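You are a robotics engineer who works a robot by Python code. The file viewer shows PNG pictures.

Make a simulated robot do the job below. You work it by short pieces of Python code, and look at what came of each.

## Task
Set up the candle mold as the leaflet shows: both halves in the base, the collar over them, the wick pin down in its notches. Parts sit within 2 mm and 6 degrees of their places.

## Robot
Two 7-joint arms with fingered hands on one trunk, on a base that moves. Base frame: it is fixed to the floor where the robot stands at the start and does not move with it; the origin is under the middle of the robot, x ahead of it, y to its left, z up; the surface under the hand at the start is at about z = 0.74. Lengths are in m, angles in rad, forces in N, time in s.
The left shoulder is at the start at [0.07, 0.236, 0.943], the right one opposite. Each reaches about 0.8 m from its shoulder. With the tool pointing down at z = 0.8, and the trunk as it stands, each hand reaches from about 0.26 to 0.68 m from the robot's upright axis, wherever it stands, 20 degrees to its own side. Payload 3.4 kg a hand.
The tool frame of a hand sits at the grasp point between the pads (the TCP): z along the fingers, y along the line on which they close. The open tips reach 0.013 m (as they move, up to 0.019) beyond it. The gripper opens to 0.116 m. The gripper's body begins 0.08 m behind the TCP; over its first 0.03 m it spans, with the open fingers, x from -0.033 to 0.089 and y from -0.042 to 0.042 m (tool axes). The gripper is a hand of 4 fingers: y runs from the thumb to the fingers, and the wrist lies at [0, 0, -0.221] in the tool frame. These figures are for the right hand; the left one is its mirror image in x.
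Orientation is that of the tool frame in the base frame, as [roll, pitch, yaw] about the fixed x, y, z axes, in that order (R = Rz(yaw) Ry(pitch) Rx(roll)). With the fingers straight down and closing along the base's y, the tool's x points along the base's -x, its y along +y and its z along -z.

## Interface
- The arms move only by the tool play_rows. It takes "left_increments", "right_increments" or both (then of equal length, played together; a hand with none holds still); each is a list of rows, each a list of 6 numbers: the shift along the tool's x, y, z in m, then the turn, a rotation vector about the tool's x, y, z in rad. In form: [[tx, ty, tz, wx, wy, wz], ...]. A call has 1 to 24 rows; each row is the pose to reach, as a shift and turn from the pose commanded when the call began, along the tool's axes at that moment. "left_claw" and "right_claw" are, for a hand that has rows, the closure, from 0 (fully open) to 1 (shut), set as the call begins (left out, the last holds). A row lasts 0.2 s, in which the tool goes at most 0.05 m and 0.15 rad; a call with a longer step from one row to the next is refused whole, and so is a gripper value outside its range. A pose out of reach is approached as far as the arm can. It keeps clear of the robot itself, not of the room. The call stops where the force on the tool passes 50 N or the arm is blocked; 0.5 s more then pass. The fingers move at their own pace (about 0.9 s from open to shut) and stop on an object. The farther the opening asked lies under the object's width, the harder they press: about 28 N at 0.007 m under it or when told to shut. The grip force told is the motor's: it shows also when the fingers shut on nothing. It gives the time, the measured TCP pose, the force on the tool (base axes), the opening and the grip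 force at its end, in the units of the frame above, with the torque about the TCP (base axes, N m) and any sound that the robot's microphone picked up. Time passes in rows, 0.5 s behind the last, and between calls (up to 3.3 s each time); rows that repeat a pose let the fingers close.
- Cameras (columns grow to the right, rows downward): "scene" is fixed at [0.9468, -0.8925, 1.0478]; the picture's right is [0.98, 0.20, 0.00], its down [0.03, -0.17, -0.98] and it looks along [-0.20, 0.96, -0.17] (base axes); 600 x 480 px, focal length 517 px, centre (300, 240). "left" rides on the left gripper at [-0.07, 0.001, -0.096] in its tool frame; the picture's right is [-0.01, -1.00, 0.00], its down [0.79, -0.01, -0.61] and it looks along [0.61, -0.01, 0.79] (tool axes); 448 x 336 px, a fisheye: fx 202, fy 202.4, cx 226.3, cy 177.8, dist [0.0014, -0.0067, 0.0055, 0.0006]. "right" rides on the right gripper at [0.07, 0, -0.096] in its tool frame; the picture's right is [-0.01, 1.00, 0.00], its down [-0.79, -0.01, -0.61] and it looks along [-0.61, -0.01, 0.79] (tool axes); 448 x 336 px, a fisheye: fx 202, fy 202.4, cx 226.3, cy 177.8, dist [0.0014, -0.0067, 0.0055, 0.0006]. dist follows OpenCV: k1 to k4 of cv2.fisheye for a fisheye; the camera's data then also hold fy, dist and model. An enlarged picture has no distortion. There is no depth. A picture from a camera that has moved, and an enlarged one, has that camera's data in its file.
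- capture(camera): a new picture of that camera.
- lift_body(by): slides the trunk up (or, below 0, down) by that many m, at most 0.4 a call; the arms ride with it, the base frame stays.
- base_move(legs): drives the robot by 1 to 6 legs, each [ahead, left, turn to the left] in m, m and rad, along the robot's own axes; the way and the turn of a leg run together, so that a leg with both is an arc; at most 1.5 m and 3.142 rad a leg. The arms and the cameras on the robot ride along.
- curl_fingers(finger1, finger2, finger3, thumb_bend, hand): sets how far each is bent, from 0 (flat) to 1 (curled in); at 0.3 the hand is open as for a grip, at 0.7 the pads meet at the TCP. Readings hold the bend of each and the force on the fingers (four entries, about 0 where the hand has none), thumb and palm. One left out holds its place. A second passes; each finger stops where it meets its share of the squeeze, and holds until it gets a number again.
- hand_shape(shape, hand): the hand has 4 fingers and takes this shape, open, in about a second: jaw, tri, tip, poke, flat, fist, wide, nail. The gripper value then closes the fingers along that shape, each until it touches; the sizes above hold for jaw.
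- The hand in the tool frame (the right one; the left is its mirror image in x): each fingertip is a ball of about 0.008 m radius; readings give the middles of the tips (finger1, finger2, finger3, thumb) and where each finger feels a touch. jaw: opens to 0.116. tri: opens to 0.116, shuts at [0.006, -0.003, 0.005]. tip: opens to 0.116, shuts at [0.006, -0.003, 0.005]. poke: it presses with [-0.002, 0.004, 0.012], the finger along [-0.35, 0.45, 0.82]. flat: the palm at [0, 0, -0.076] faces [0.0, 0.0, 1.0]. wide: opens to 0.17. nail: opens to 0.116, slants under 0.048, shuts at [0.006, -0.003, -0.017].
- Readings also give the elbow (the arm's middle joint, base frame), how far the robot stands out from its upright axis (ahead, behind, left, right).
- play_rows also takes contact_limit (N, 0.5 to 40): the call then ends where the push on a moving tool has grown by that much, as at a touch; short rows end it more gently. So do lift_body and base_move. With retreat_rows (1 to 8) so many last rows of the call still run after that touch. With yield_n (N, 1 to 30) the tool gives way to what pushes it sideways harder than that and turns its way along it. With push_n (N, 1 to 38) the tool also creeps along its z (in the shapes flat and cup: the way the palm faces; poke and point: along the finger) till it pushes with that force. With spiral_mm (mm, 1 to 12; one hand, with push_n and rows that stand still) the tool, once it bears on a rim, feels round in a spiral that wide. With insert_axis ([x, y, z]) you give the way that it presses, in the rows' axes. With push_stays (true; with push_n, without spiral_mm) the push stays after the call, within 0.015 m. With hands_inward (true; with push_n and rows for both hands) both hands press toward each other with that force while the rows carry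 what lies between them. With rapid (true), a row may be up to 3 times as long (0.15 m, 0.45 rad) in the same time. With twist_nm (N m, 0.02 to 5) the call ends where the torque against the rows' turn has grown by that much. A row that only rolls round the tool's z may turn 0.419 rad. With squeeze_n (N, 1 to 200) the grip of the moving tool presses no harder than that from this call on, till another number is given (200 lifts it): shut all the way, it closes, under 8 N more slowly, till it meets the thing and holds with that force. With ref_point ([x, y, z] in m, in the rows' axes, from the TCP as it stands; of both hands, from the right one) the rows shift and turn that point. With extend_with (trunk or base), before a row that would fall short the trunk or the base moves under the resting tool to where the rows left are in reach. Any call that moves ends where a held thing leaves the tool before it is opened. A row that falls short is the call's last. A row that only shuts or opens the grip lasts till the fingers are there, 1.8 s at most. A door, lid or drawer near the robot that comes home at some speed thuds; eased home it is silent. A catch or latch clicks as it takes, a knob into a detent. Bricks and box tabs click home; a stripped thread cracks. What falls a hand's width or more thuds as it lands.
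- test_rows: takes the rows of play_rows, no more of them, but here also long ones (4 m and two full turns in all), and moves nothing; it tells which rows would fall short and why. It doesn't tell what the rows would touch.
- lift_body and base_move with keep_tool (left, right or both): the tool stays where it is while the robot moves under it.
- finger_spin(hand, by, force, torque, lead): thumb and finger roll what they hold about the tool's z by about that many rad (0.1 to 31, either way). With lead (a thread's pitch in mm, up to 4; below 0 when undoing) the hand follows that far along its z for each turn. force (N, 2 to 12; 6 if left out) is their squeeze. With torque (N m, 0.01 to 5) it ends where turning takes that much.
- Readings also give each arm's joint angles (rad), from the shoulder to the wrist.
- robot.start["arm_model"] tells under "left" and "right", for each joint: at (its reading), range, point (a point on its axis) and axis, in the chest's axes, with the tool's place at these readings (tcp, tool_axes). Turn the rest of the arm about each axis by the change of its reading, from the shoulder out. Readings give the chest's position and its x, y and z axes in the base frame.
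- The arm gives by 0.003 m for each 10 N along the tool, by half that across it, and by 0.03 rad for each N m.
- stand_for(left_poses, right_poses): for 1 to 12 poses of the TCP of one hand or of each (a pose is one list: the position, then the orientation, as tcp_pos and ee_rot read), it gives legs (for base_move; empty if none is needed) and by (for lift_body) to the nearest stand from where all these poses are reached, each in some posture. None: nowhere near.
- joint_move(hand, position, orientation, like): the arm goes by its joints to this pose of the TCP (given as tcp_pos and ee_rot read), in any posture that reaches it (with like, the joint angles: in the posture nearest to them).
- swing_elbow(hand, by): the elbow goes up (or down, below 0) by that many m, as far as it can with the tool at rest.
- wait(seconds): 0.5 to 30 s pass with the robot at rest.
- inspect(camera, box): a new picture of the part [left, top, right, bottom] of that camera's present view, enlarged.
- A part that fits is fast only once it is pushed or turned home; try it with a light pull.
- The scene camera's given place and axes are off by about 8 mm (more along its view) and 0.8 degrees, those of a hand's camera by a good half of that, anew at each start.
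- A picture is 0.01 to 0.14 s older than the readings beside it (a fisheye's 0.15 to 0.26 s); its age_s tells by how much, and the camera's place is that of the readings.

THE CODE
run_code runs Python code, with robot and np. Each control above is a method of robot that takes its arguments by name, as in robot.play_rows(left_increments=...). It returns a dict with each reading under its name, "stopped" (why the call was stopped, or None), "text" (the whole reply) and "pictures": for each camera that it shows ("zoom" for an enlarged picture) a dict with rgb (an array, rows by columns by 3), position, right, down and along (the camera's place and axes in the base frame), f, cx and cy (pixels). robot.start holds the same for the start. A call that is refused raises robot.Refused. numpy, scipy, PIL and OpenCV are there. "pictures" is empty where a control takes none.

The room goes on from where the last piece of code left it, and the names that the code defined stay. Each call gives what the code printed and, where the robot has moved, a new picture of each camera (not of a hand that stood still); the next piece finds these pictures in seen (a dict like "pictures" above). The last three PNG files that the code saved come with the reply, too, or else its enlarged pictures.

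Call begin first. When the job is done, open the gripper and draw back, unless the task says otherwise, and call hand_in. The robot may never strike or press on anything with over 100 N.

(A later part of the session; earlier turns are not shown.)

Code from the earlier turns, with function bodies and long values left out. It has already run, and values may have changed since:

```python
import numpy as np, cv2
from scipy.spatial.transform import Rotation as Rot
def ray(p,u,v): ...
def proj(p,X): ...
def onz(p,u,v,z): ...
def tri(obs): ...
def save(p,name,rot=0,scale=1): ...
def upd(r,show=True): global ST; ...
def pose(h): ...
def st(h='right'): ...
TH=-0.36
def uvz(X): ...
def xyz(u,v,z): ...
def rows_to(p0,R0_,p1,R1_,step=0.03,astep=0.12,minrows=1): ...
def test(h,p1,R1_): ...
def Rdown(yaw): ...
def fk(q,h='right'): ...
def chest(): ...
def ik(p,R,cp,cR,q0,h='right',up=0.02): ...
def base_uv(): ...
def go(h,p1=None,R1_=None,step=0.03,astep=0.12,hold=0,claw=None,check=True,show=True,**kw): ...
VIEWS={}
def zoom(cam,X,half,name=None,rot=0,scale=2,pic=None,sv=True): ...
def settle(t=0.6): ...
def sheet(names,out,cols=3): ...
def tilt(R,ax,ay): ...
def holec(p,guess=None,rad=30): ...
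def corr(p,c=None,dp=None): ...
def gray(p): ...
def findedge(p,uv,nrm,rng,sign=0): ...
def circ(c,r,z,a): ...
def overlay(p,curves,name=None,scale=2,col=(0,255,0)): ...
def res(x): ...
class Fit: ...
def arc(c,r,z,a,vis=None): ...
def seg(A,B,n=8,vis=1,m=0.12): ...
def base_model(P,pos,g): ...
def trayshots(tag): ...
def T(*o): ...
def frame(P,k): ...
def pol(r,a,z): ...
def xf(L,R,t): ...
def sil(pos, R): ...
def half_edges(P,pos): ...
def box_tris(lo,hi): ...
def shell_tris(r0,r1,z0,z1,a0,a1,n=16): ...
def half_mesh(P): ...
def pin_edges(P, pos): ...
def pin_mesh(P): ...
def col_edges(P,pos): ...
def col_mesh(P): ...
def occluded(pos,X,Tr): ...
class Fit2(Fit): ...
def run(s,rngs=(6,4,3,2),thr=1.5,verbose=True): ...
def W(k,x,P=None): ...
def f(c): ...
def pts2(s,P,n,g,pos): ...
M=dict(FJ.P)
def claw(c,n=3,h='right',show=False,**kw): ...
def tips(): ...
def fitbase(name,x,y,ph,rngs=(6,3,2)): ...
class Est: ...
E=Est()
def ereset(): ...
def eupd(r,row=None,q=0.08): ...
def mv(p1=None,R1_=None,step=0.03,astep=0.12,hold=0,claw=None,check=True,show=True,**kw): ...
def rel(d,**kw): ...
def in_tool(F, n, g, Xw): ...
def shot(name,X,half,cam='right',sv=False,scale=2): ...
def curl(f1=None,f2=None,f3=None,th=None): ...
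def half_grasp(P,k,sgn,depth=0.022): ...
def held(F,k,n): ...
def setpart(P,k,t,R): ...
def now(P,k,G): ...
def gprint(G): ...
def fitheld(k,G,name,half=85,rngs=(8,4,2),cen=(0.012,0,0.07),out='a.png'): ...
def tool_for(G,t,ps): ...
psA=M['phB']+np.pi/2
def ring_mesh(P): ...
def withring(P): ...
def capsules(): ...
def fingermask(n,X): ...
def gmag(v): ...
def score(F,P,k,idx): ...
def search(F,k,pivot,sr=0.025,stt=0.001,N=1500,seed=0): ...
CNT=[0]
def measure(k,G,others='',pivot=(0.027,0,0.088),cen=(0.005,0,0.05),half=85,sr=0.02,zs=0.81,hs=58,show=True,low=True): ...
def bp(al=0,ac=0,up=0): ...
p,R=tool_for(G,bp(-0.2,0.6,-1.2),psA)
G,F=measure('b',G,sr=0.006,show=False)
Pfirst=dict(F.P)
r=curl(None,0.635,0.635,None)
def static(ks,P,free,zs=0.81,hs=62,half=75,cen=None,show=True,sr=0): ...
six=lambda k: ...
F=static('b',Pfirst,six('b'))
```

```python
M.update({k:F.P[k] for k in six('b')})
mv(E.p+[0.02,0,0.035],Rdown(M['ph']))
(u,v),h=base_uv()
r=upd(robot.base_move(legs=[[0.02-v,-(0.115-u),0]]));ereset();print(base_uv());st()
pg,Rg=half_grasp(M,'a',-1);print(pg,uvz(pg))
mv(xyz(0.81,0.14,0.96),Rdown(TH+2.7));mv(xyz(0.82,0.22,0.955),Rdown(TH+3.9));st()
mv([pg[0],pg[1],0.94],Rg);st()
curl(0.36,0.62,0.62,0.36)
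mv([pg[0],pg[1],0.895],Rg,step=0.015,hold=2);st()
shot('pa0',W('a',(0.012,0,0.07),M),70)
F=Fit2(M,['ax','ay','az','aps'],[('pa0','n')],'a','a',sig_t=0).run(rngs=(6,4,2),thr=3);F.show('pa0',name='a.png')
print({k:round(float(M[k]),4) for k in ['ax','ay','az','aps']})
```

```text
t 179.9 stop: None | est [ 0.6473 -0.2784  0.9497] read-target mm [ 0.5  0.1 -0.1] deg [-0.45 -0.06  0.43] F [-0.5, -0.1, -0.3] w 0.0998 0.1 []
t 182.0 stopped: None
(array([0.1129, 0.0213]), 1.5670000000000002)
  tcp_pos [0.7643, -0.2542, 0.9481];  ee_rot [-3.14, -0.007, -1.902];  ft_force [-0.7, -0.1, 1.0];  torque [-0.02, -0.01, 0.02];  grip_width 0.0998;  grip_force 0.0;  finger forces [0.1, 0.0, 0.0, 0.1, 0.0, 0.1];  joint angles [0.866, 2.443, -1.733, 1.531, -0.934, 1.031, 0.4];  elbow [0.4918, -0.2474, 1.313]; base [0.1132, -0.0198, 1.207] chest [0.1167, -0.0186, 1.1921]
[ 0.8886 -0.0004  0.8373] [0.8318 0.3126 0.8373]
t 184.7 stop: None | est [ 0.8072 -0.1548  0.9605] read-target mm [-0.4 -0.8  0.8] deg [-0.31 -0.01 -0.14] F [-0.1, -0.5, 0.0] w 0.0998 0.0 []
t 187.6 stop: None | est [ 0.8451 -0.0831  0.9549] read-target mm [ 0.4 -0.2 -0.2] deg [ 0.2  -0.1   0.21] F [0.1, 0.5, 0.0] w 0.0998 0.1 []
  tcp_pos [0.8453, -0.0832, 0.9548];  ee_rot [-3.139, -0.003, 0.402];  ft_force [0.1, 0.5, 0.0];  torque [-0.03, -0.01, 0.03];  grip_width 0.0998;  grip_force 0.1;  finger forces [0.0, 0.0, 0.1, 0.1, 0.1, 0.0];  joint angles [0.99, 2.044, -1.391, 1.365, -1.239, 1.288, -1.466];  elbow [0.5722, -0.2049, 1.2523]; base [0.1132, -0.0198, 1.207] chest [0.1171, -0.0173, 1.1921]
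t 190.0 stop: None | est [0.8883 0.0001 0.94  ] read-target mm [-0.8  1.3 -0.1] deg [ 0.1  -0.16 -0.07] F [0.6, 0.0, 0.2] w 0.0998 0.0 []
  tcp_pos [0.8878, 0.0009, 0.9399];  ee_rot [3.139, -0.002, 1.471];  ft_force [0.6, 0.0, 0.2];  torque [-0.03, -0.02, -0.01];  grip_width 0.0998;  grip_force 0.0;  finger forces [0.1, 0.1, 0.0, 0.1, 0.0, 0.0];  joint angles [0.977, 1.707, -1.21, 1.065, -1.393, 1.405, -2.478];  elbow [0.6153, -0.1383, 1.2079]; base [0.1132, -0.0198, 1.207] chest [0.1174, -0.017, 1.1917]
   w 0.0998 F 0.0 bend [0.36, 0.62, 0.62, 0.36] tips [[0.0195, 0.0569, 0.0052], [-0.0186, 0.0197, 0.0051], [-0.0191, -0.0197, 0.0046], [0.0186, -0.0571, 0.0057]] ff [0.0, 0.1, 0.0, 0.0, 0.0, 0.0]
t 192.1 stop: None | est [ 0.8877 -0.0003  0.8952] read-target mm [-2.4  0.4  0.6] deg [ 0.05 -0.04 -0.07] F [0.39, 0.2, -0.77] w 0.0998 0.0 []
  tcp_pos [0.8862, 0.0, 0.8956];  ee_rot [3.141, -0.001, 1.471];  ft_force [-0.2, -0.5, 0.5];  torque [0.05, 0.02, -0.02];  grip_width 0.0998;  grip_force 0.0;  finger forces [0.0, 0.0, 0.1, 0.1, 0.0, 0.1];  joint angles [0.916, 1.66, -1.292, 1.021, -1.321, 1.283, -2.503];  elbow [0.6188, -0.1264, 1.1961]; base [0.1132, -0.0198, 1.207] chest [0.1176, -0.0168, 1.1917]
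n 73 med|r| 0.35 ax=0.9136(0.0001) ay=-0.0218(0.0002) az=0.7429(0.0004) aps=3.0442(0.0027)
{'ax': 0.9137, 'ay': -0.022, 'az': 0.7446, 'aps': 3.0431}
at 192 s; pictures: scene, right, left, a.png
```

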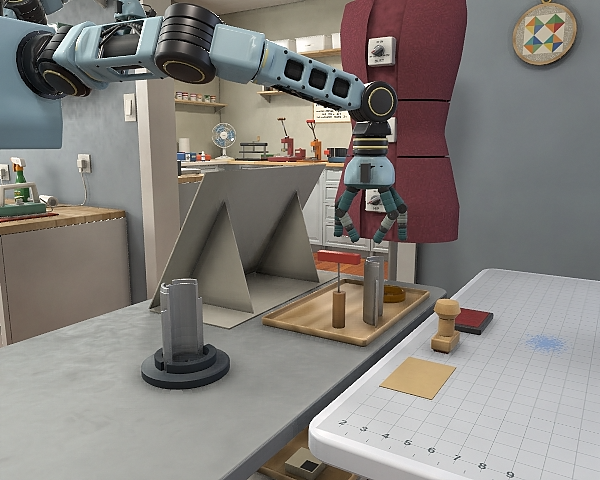

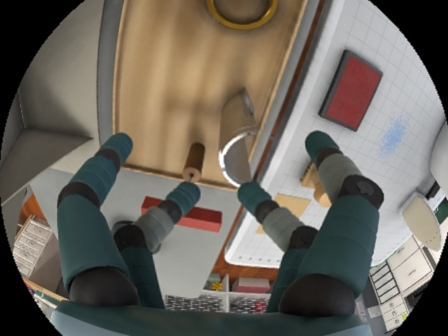

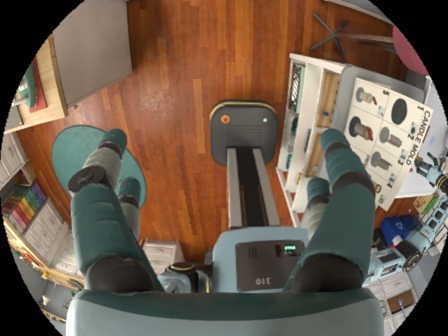

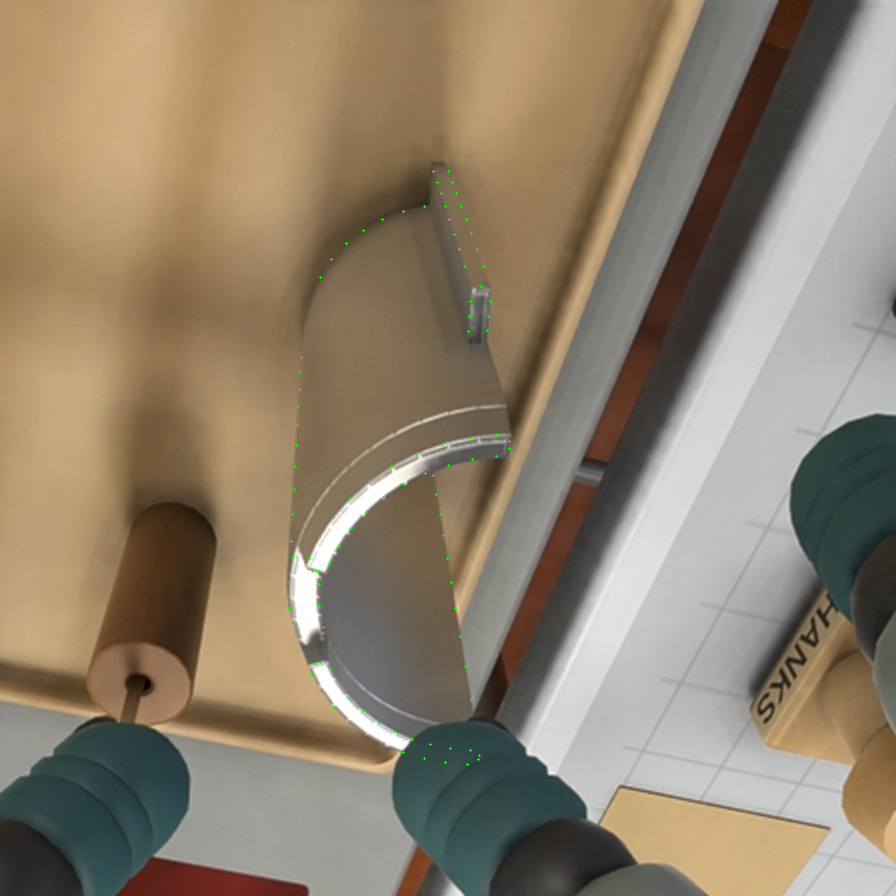

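```python
r=mv(pg,Rg,step=0.005,contact_limit=3,hold=1)
curl(None,0.645,0.645,None)
shot('pa1',W('a',(0.012,0,0.07),M),85)
F=Fit2(M,['ax','ay','az','aps'],[('pa1','n')],'a','a',sig_t=0).run(rngs=(6,4,2),thr=3);F.show('pa1',name='a.png')
dd=half_grasp(F.P,'a',-1)[0]-E.p;print(dd)
shot('s1',W('a',(0.012,0,0.08),M),50,'scene',sv=True,scale=1.5);
```

```text
t 195.0 stop: None | est [ 0.8888 -0.0006  0.8367] read-target mm [ 0.7 -0.4 -1.6] deg [ 0.05 -0.04 -0.07] F [0.1, 0.5, 0.3] w 0.0997 0.0 []
   w 0.0998 F 0.1 bend [0.36, 0.64, 0.64, 0.36] tips [[0.0195, 0.0569, 0.0052], [-0.0182, 0.0178, 0.0056], [-0.019, -0.0164, 0.0053], [0.0186, -0.0571, 0.0057]] ff [0.1, 0.0, 0.1, 0.0, 0.0, 0.0]
n 76 med|r| 0.44 ax=0.9127(0.0001) ay=-0.0216(0.0002) az=0.7448(0.0002) aps=3.0407(0.0039)
[-0.0012  0.0006  0.0008]
at 196 s; pictures: scene, right, a.png, s1.png
```

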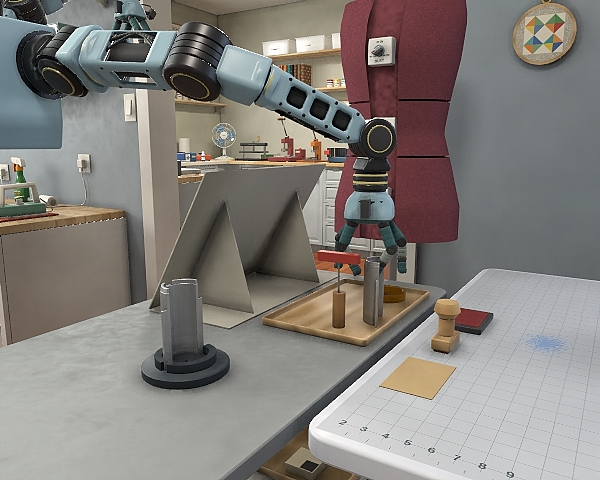

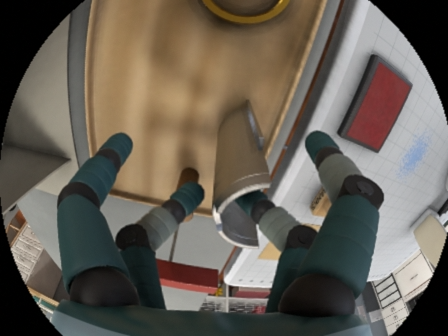

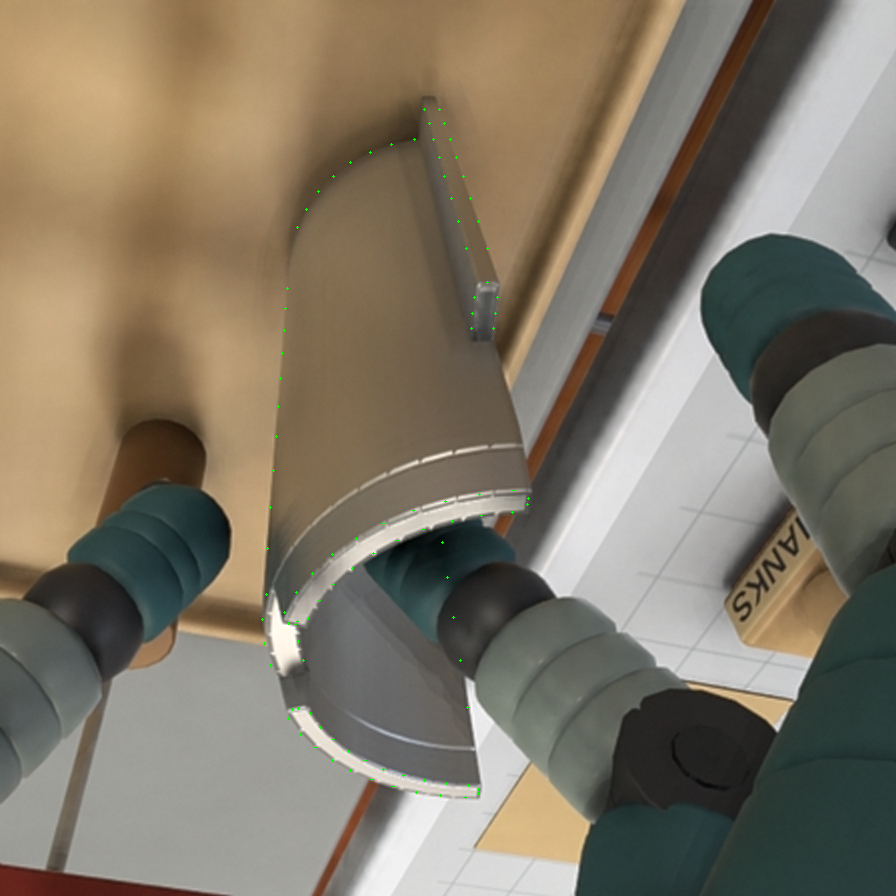

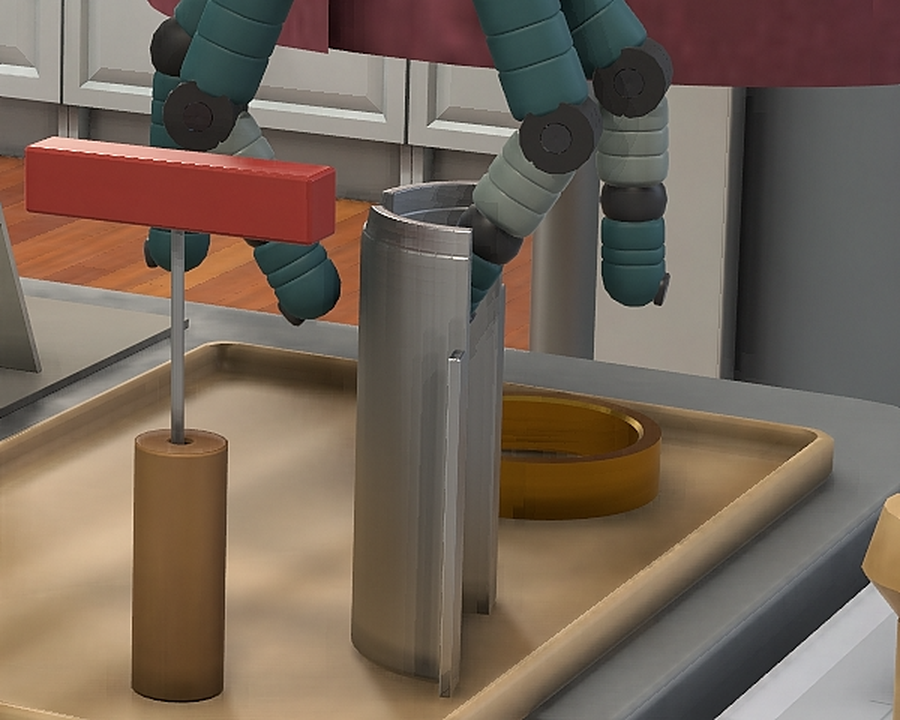

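```python
e0=E.p.copy()
rel([-0.001,0.0005,0],hold=2,check=False)
curl(None,0.668,0.668,None)
r=curl(None,0.80,0.80,None);r=settle(0.6);tips();print(r['right_mean force'])
r=rel([0,0,0.008],step=0.002,hold=4,check=False);tips()
def fitheld(k,G,name,half=85,cen=(0.012,0,0.07),pivot=(0.027,0,0.088),sr=0.03,scene=True,hs=58):
    P=now(M,k,G);shot(name,W(k,cen,P),half);vs_=[(name,'h')]
    if scene: shot(name+'s',W(k,cen,P),hs,'scene');vs_.append((name+'s','s'))
    for n,g in vs_: VIEWS[n]['caps']=capsules()
    F=Fit2(P,[x for x in six(k) if x!='cps'],vs_,k,k,extra=fingermask);F.sigf={'h':1.5,'s':0.1}
    if sr: search(F,k,pivot,sr)
    F.run(rngs=(4,2.5,2),thr=2)
    pf=F.cam(name,'h');p0=corr(VIEWS[name]);dR=Rot.from_matrix(np.c_[pf['right'],pf['down'],pf['along']]@np.c_[p0['right'],p0['down'],p0['along']].T)
    ep=pf['position']+dR.apply(E.p-p0['position']);eR=dR*E.R
    Rk,t=frame(F.P,k);G=(eR.inv().apply(t-ep),eR.inv()*Rot.from_matrix(Rk));gprint(G)
    F.show(name,name='a.png')
    if scene: F.show(name+'s',name='b.png')
    return G,F
Ga=held(F,'a','pa1');gprint(Ga)
pv=Ga[0]+Ga[1].apply([0.027,0,0.088]);dR=Rot.from_rotvec([np.radians(4),0,0]);Ga=(pv+dR.apply(Ga[0]-pv)+[0,0.001,0],dR*Ga[1]);gprint(Ga)
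Ga,F=fitheld('a',Ga,'pa2')
```

```text
t 196.5 stop: None | est [ 0.8879 -0.0004  0.8366] read-target mm [ 0.4 -1.1 -0.5] deg [ 0.03 -0.03 -0.05] F [0.11, 0.26, -0.21] w 0.0998 0.0 []
   w 0.0998 F 0.0 bend [0.36, 0.66, 0.66, 0.36] tips [[0.0195, 0.0569, 0.0052], [-0.0191, 0.0138, 0.0052], [-0.0193, -0.0141, 0.0048], [0.0186, -0.0571, 0.0057]] ff [0.0, 0.0, 0.0, 0.0, 0.0, 0.0]
   w 0.0998 F 8.7 bend [0.36, 0.71, 0.71, 0.36] tips [[0.0195, 0.0569, 0.0052], [-0.0186, 0.0077, 0.0024], [-0.0187, -0.0077, 0.0015], [0.0186, -0.0571, 0.0057]] ff [0.0, 8.4, 8.3, 0.1, 0.0, 0.0]
   w 0.0998 F 8.7 bend [0.36, 0.71, 0.71, 0.36] tips [[0.0195, 0.0569, 0.0052], [-0.0186, 0.0077, 0.0024], [-0.0187, -0.0077, 0.0015], [0.0186, -0.0571, 0.0057]] ff [0.0, 8.5, 8.4, 0.1, 0.0, 0.0]
[-0.09, 0.2, 0.06]
t 201.4 stop: None | est [0.8877 0.     0.8447] read-target mm [-0.7  1.6  0.4] deg [ 0.08 -0.02 -0.03] F [-0.05, -0.1, -1.25] w 0.0998 8.8 []
   w 0.0998 F 8.8 bend [0.36, 0.71, 0.71, 0.36] tips [[0.0195, 0.0569, 0.0052], [-0.0186, 0.0077, 0.0024], [-0.0187, -0.0077, 0.0015], [0.0186, -0.0571, 0.0057]] ff [0.1, 8.7, 8.4, 0.1, 0.0, 0.0]
in tool mm [-18.6  25.8  91.9] axis deg [0.02 0.01] yaw -89.89
in tool mm [-18.6  20.6  93.6] axis deg [0.02 4.01] yaw -89.89
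search 925 -> 1139
n 156 med|r| 0.27 ax=0.9071(0.0002) ay=-0.0188(0.0008) az=0.7523(0.0003) aps=3.1002(0.0020) arx=0.0028(0.0026) ary=0.0678(0.0016)
in tool mm [-17.4  21.4  92.7] axis deg [0.31 3.88] yaw -93.3
at 201 s; pictures: scene, right, a.png, b.png
```

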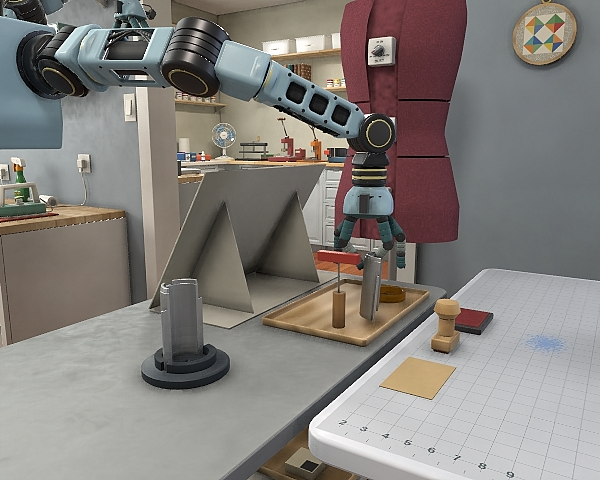

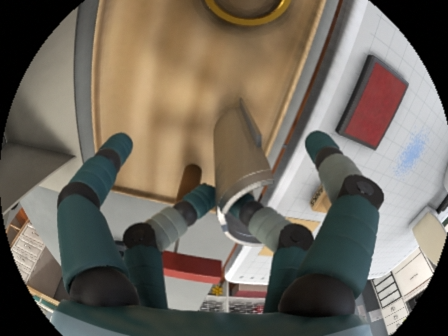

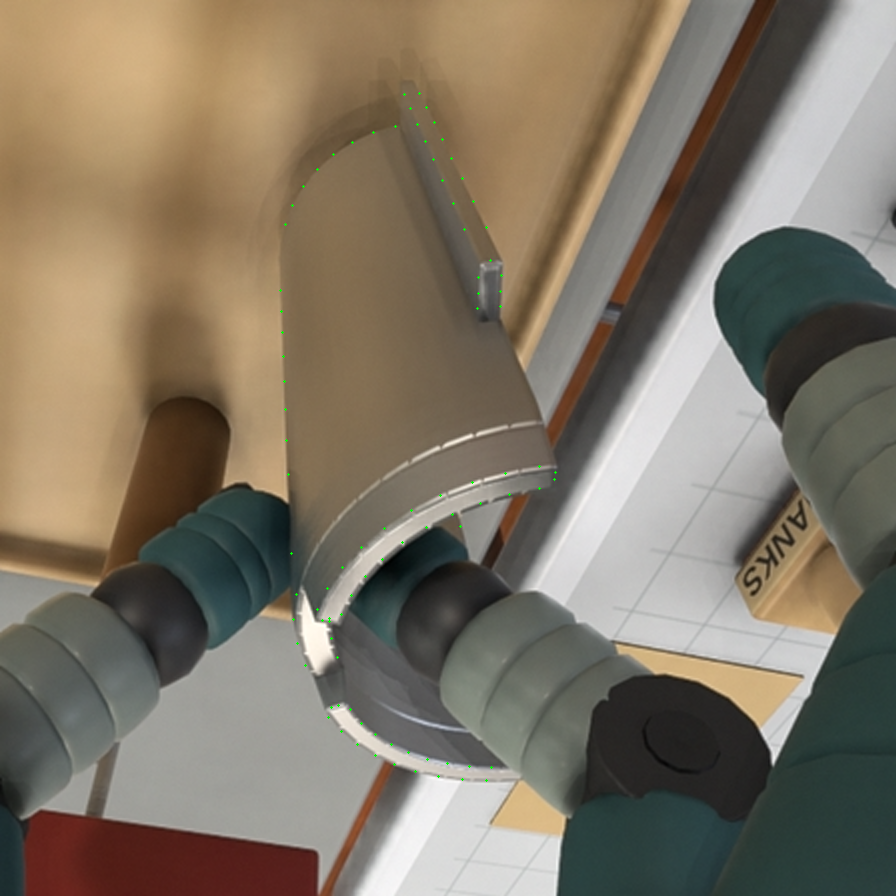

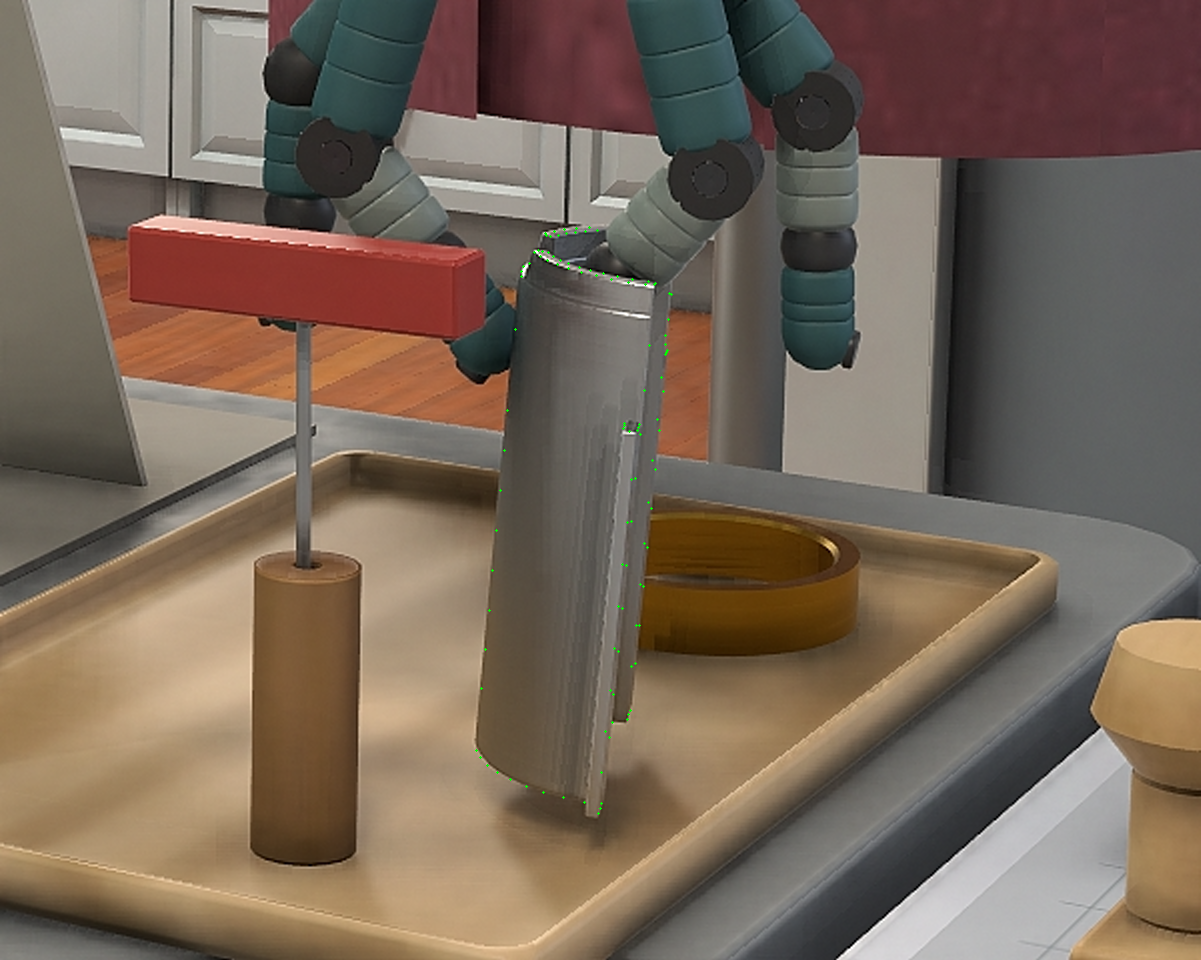

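```python
rel([0,0,0.02],step=0.005,check=False)
rel([0,0,0.125],step=0.015);tips()
psB=M['ph']-np.pi/2
def tool_yaw(G,t,yaw): return tool_for(G,t,TH+yaw-np.pi/2)
p,R=tool_yaw(Ga,xyz(0.83,0.22,0.895),3.8);mv(p,R,step=0.018,astep=0.07)
p,R=tool_yaw(Ga,xyz(0.81,0.12,0.895),2.6);mv(p,R,step=0.018,astep=0.07)
p,R=tool_for(Ga,xyz(0.80,0.03,0.88),psB);mv(p,R,step=0.018,astep=0.07);st();tips()
(u,v),h=base_uv()
r=upd(robot.base_move(legs=[[-0.05-v,u-0.07,0]],keep_tool='right'));ereset();print(base_uv());st()
p,R=tool_for(Ga,bp(0,-60,60),psB);mv(p,R,step=0.012,astep=0.06)
p,R=tool_for(Ga,bp(0,-30,28),psB);mv(p,R,step=0.008,astep=0.06,hold=3);st();tips()
pv=Ga[0]+Ga[1].apply([0.027,0,0.088]);dR=Rot.from_rotvec([np.radians(2.3),0,0]);Gg=(pv+dR.apply(Ga[0]-pv)+[0,0,0.001],dR*Ga[1])
Ga,F=measure('a',Gg,others='b',sr=0.02)
```

```text
t 202.8 stop: None | est [ 0.888  -0.      0.8647] read-target mm [ 0.9 -0.2 -0. ] deg [ 0.06 -0.02 -0.02] F [-0.3, -0.3, -2.0] w 0.0998 9.0 []
t 205.1 stop: None | est [0.8881 0.0004 0.9902] read-target mm [0.3 1.  1.4] deg [ 0.04 -0.01 -0.02] F [-0.4, -0.4, -1.6] w 0.0998 8.9 []
   w 0.0998 F 8.9 bend [0.36, 0.71, 0.71, 0.36] tips [[0.0195, 0.0569, 0.0052], [-0.0186, 0.0077, 0.0024], [-0.0187, -0.0077, 0.0015], [0.0186, -0.0571, 0.0057]] ff [0.0, 8.8, 8.4, 0.0, 0.0, 0.1]
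t 209.3 stop: None | est [ 0.8645 -0.0562  0.9862] read-target mm [ 1.2 -1.5  0.2] deg [-0.36  0.29  0.06] F [0.2, -0.7, -1.1] w 0.0998 8.5 []
t 213.4 stop: None | est [ 0.833  -0.1717  0.9863] read-target mm [ 0.9 -1.7  0.4] deg [ 0.01 -0.07  0.06] F [-0.3, -0.2, -1.6] w 0.0997 8.8 []
t 216.8 stop: None | est [ 0.778  -0.2793  0.9715] read-target mm [-0.7  1.4  0.9] deg [-0.23  0.27  0.23] F [-0.1, 0.2, -1.3] w 0.0998 8.4 []
  tcp_pos [0.7776, -0.2785, 0.972];  ee_rot [3.071, -0.011, -1.961];  ft_force [-0.1, 0.2, -1.3];  torque [-0.07, -0.01, 0.01];  grip_width 0.0998;  grip_force 8.4;  finger forces [0.1, 8.9, 8.5, 0.0, 0.0, 0.1];  joint angles [1.082, 2.391, -1.674, 1.292, -1.07, 1.333, 0.4];  elbow [0.4958, -0.2607, 1.2712]; base [0.1132, -0.0198, 1.207] chest [0.1159, -0.0188, 1.1898]
   w 0.0998 F 8.4 bend [0.36, 0.71, 0.71, 0.36] tips [[0.0195, 0.0569, 0.0052], [-0.0186, 0.0077, 0.0024], [-0.0191, -0.0071, 0.0014], [0.0186, -0.0571, 0.0057]] ff [0.1, 8.9, 8.5, 0.0, 0.0, 0.1]
t 219.2 stopped: None
(array([ 0.0717, -0.0541]), 1.5619999999999998)
  tcp_pos [0.7794, -0.2781, 0.9717];  ee_rot [3.074, -0.008, -1.962];  ft_force [0.2, -0.1, -1.5];  torque [-0.03, -0.03, 0.0];  grip_width 0.0997;  grip_force 8.5;  finger forces [0.0, 8.8, 8.5, 0.1, 0.0, 0.1];  joint angles [1.019, 2.121, -1.567, 1.019, -1.049, 1.395, 0.433];  elbow [0.491, -0.2719, 1.2518]; base [0.048, -0.0759, 1.202] chest [0.052, -0.0675, 1.1888]
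t 221.4 stop: None | est [ 0.7345 -0.3147  0.904 ] read-target mm [-1.3  0.2 -0.6] deg [-0.11 -0.02  0.17] F [0.9, 0.3, -1.7] w 0.0998 8.6 []
t 223.3 stop: None | est [ 0.7068 -0.3048  0.8717] read-target mm [-0.2  0.1 -1.5] deg [ 0.19  0.1  -0.35] F [-0.23, 0.02, -1.48] w 0.0998 8.8 []
  tcp_pos [0.7067, -0.3048, 0.8708];  ee_rot [3.071, -0.003, -1.971];  ft_force [-0.2, -0.3, -0.8];  torque [-0.05, -0.03, -0.01];  grip_width 0.0998;  grip_force 8.8;  finger forces [0.0, 8.7, 8.5, 0.0, 0.0, 0.0];  joint angles [1.161, 2.276, -1.927, 1.337, -1.059, 1.077, 0.463];  elbow [0.451, -0.3048, 1.2412]; base [0.0481, -0.0759, 1.202] chest [0.052, -0.0695, 1.1898]
   w 0.0998 F 8.8 bend [0.36, 0.71, 0.71, 0.36] tips [[0.0195, 0.0569, 0.0052], [-0.0186, 0.0077, 0.0024], [-0.0191, -0.0071, 0.0014], [0.0186, -0.0571, 0.0057]] ff [0.0, 8.7, 8.5, 0.0, 0.0, 0.0]
search 845 -> 1040
n 481 med|r| 0.3 ax=0.6911(0.0001) ay=-0.2797(0.0001) az=0.7796(0.0001) aps=-0.3043(0.0030) arx=-0.0096(0.0019) ary=-0.0413(0.0014)
tool est moved mm [-0.1  0.1 -0.2] deg [0.05 0.01 0.14] scene dp [-0.   0.  -0.   0.  -0.2 -0.3]
in tool mm [-17.4  17.6  93.2] axis deg [0.61 6.36] yaw -95.17
vs base: along slot 0.07, across(+ to robot) -33.38, up 26.47 mm; lean along -0.26 across 2.41 deg; turn 1.86 deg
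at 223 s; pictures: scene, right, left, a.png, b.png
```

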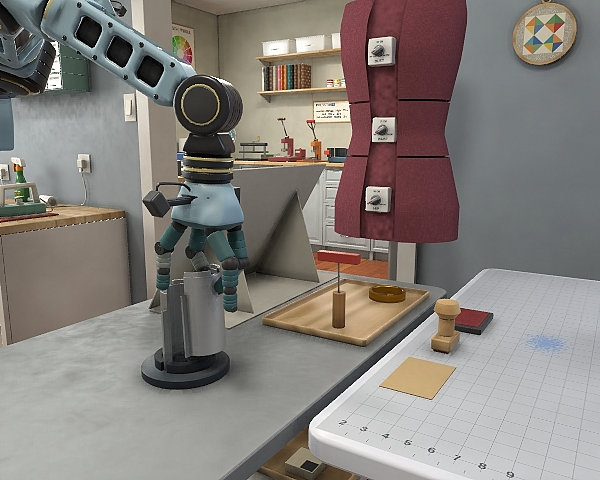

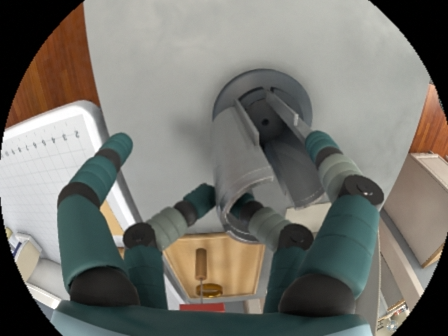

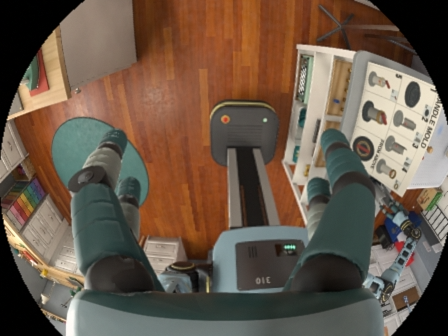

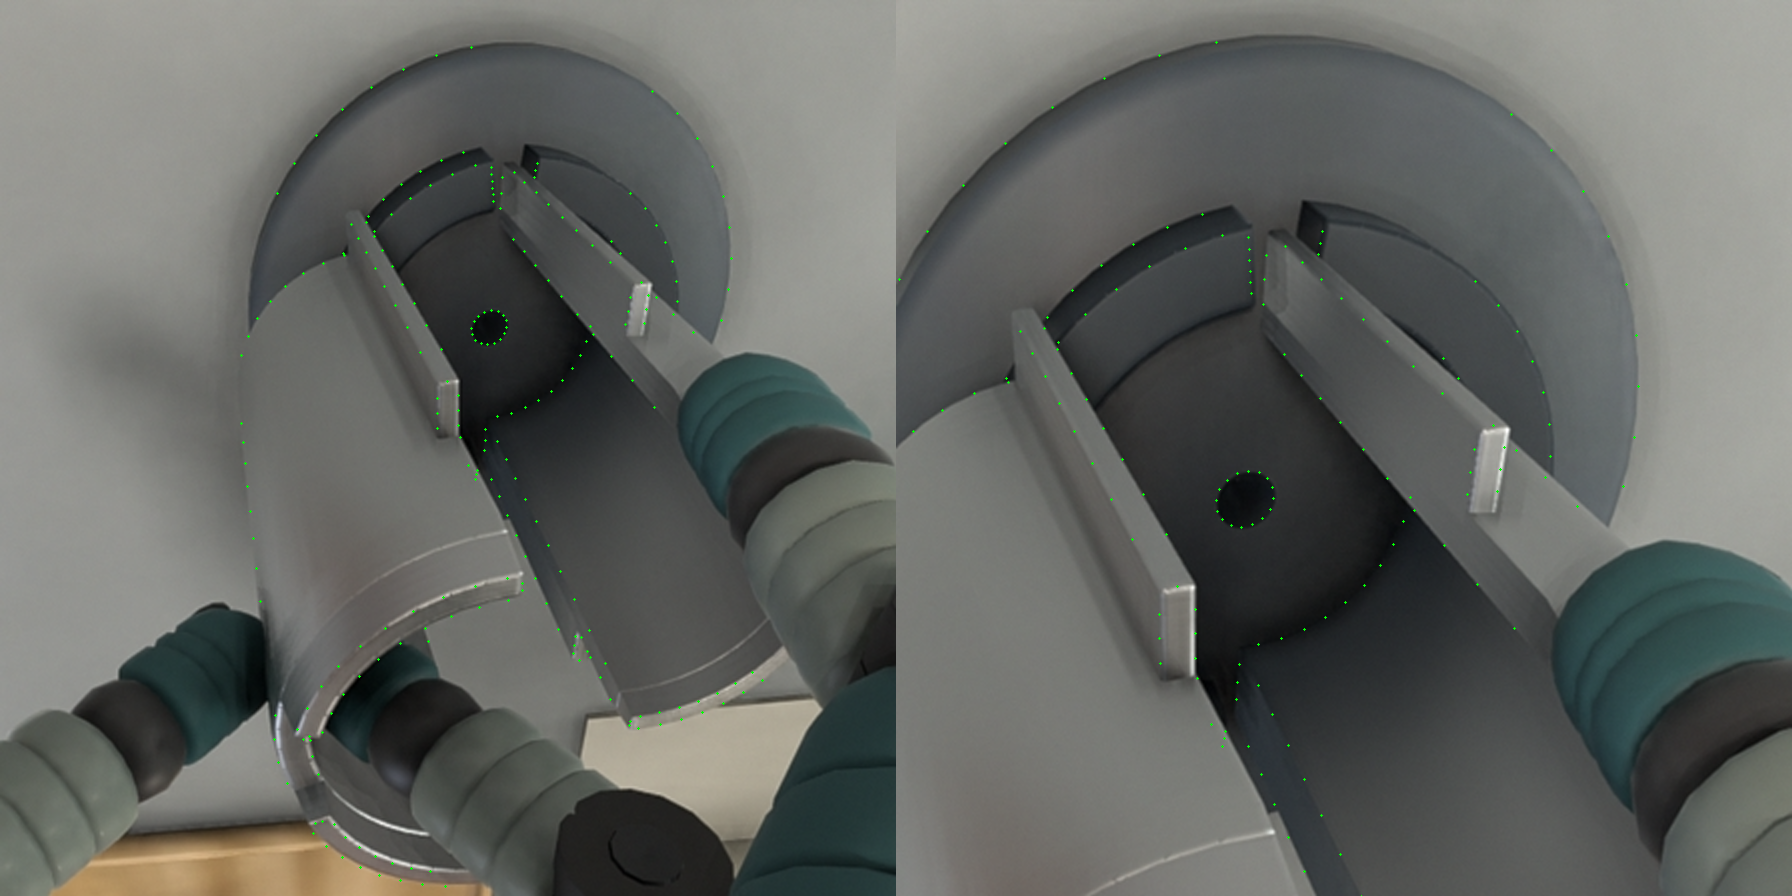

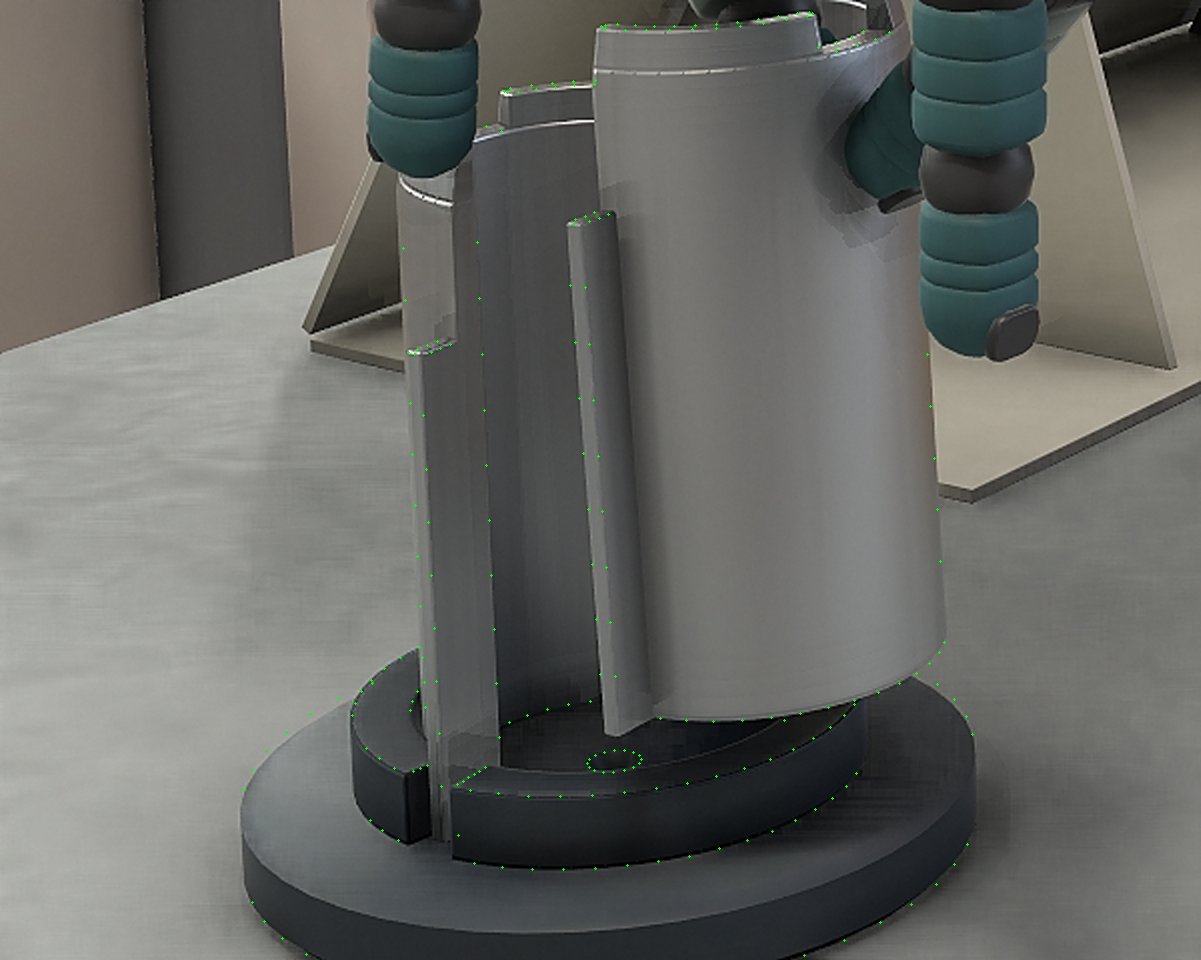

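```python
def tool_for2(G,t,ps,lean_ac=0,lean_al=0):
    ex=np.array([np.cos(M['ph']),np.sin(M['ph']),0]);ey=np.array([-ex[1],ex[0],0])
    Rk=Rot.from_rotvec(-ex*np.radians(lean_ac)+ey*np.radians(lean_al))*Rot.from_euler('z',ps);R=Rk*G[1].inv();return np.array(t)-R.apply(G[0]),R
p,R=tool_for2(Ga,bp(0,-20,20),psB,-1.0);mv(p,R,step=0.003,astep=0.008,check=False)
p,R=tool_for2(Ga,bp(0,-5,17),psB,-1.0);mv(p,R,step=0.002,astep=0.008,hold=3,check=False,contact_limit=3)
Ga,F=measure('a',Ga,others='b',sr=0.012)
```

```text
t 225.3 stop: None | est [ 0.6984 -0.3025  0.8639] read-target mm [-0.7 -0.9  2.5] deg [-0.07 -0.47 -0.16] F [-0.9, 0.0, -2.7] w 0.0997 9.1 []
t 227.7 stop: None | est [ 0.6841 -0.2975  0.8607] read-target mm [-0.9 -0.3  0.9] deg [-0.13 -0.32 -0.28] F [0.12, 0.4, -1.26] w 0.0998 8.4 []
search 1017 -> 1071
n 494 med|r| 0.28 ax=0.6649(0.0001) ay=-0.2698(0.0001) az=0.7701(0.0001) aps=-0.3384(0.0028) arx=0.0108(0.0014) ary=0.0033(0.0013)
tool est moved mm [-0.4  0.1  0.3] deg [ 0.36 -0.2  -0.09] scene dp [-0.1  0.1  0.1  0.  -0.2 -0.6]
in tool mm [-17.6  16.9  93.7] axis deg [0.78 6.82] yaw -95.23
vs base: along slot 0.74, across(+ to robot) -5.40, up 16.92 mm; lean along -0.52 across -0.38 deg; turn -0.09 deg
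at 228 s; pictures: scene, right, a.png, b.png
```

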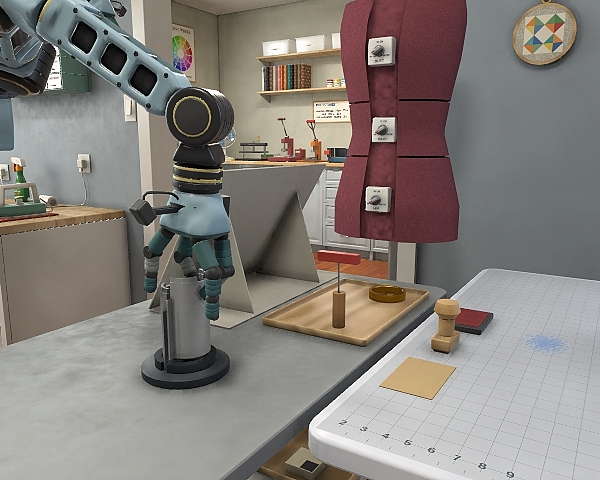

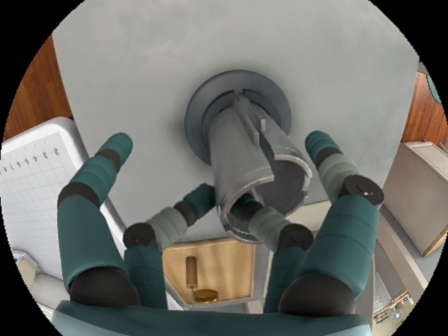

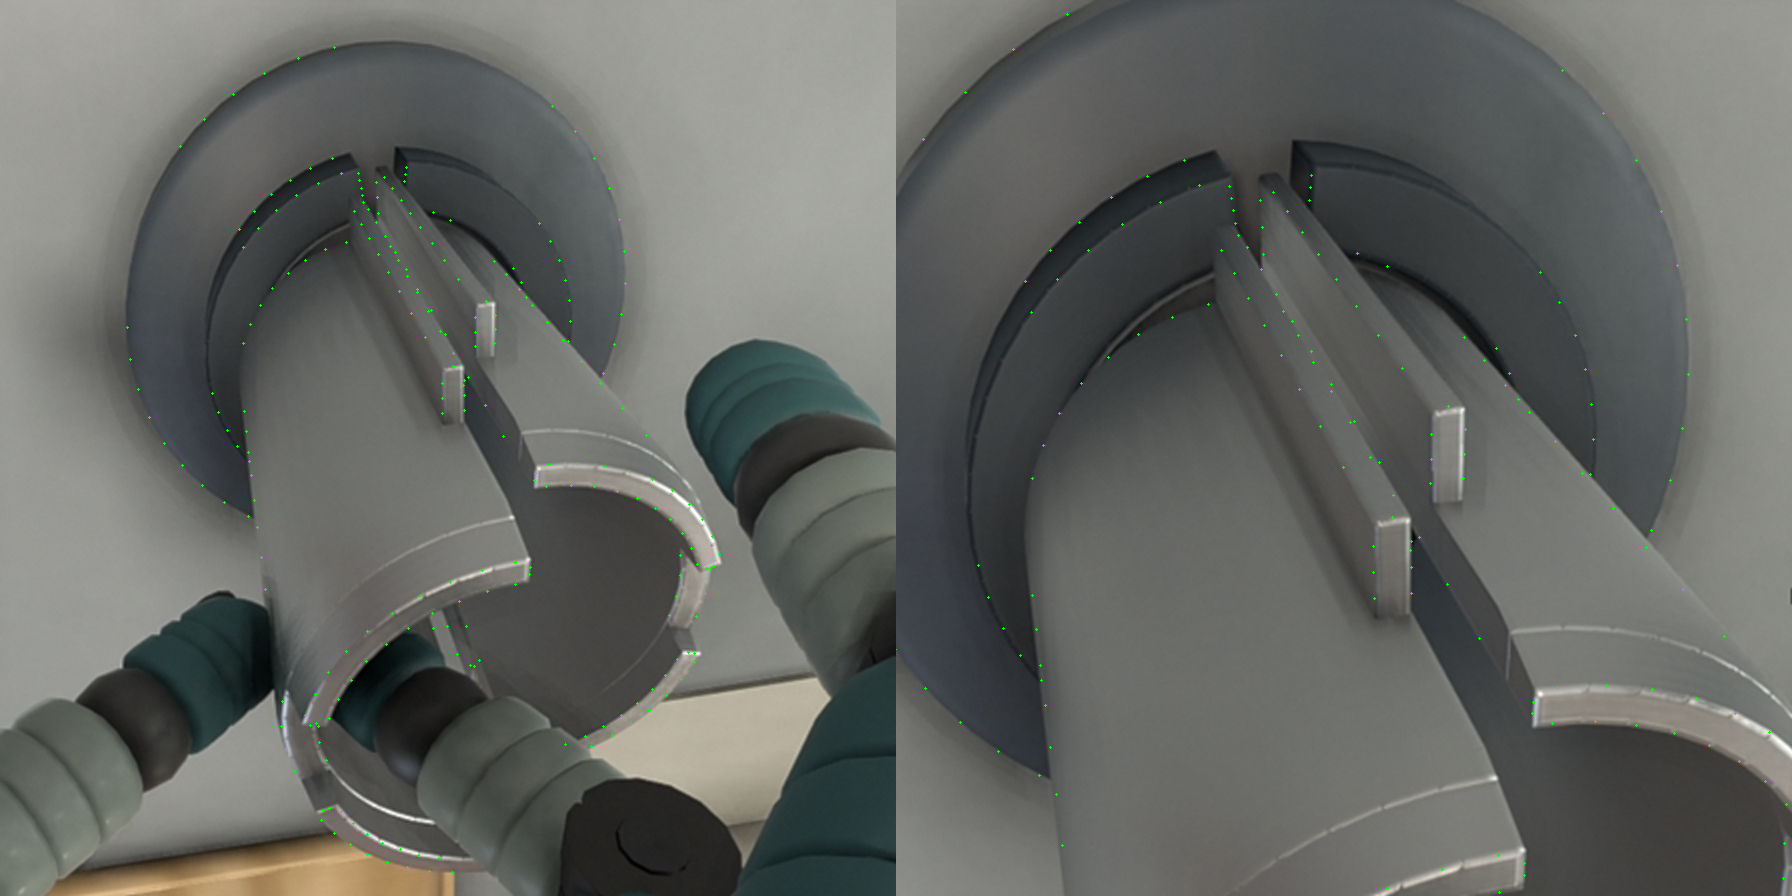

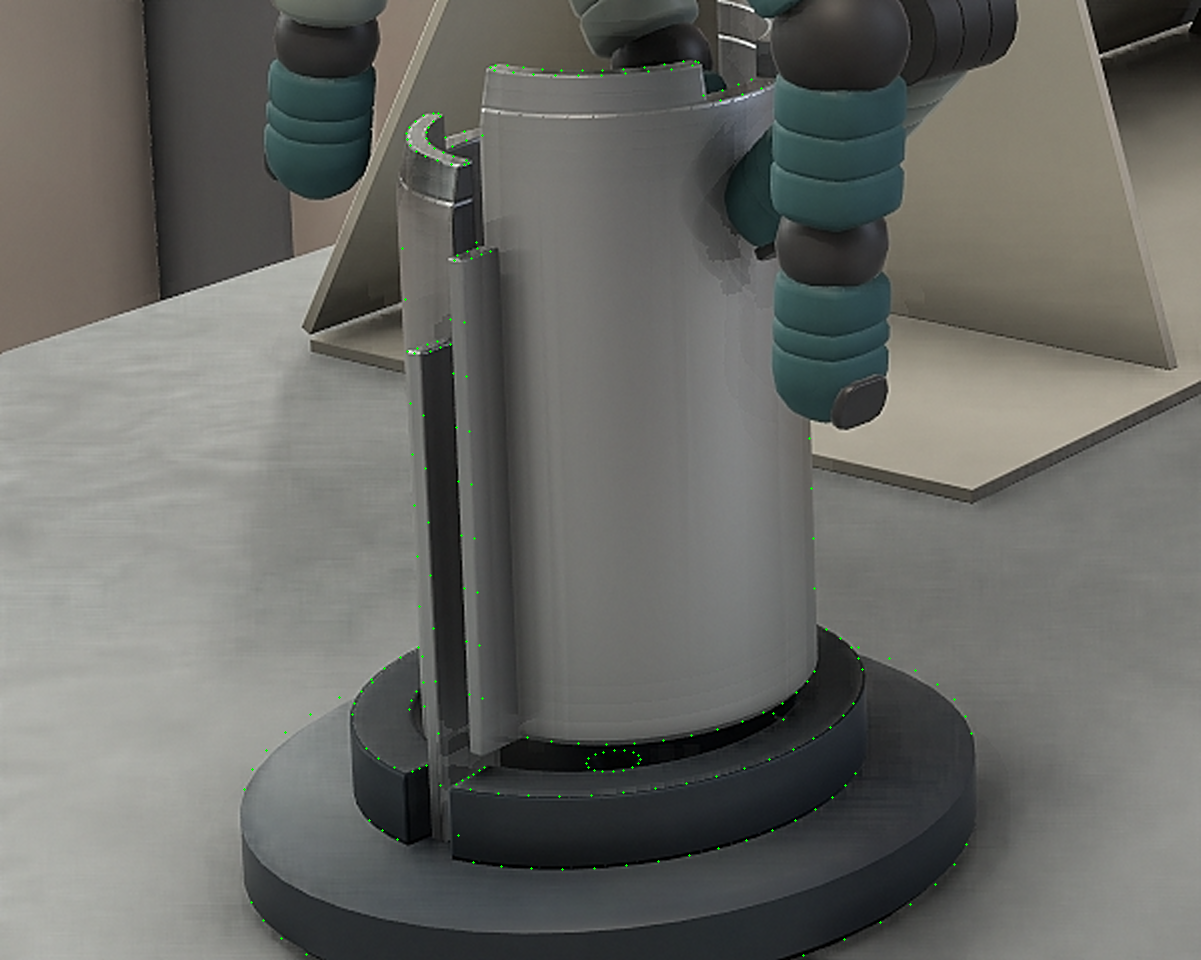

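```python
p,R=tool_for2(Ga,bp(-0.2,0.3,15.5),psB-0.003,-1.5,-0.4);mv(p,R,step=0.0008,astep=0.004,hold=4,check=False,contact_limit=3)
Ga,F=measure('a',Ga,others='b',sr=0.008)
```

```text
t 230.0 stop: None | est [ 0.6799 -0.2968  0.8591] read-target mm [1.3 0.4 0.2] deg [-0.3   0.17 -0.13] F [0.09, -0.3, -1.37] w 0.0998 8.4 []
search 991 -> 1098
n 476 med|r| 0.29 ax=0.6595(0.0001) ay=-0.2711(0.0001) az=0.7678(0.0001) aps=-0.3394(0.0030) arx=-0.0017(0.0014) ary=0.0223(0.0013)
tool est moved mm [ 0.2 -0.3 -0.6] deg [-0.05  0.17 -0.13] scene dp [-0.  -0.1 -0.1 -0.1 -0.1 -0.4]
in tool mm [-16.   15.9  93.8] axis deg [0.05 7.37] yaw -95.39
vs base: along slot -2.19, across(+ to robot) -0.76, up 14.63 mm; lean along 0.52 across -1.17 deg; turn -0.15 deg
at 230 s; pictures: scene, right, a.png, b.png
```

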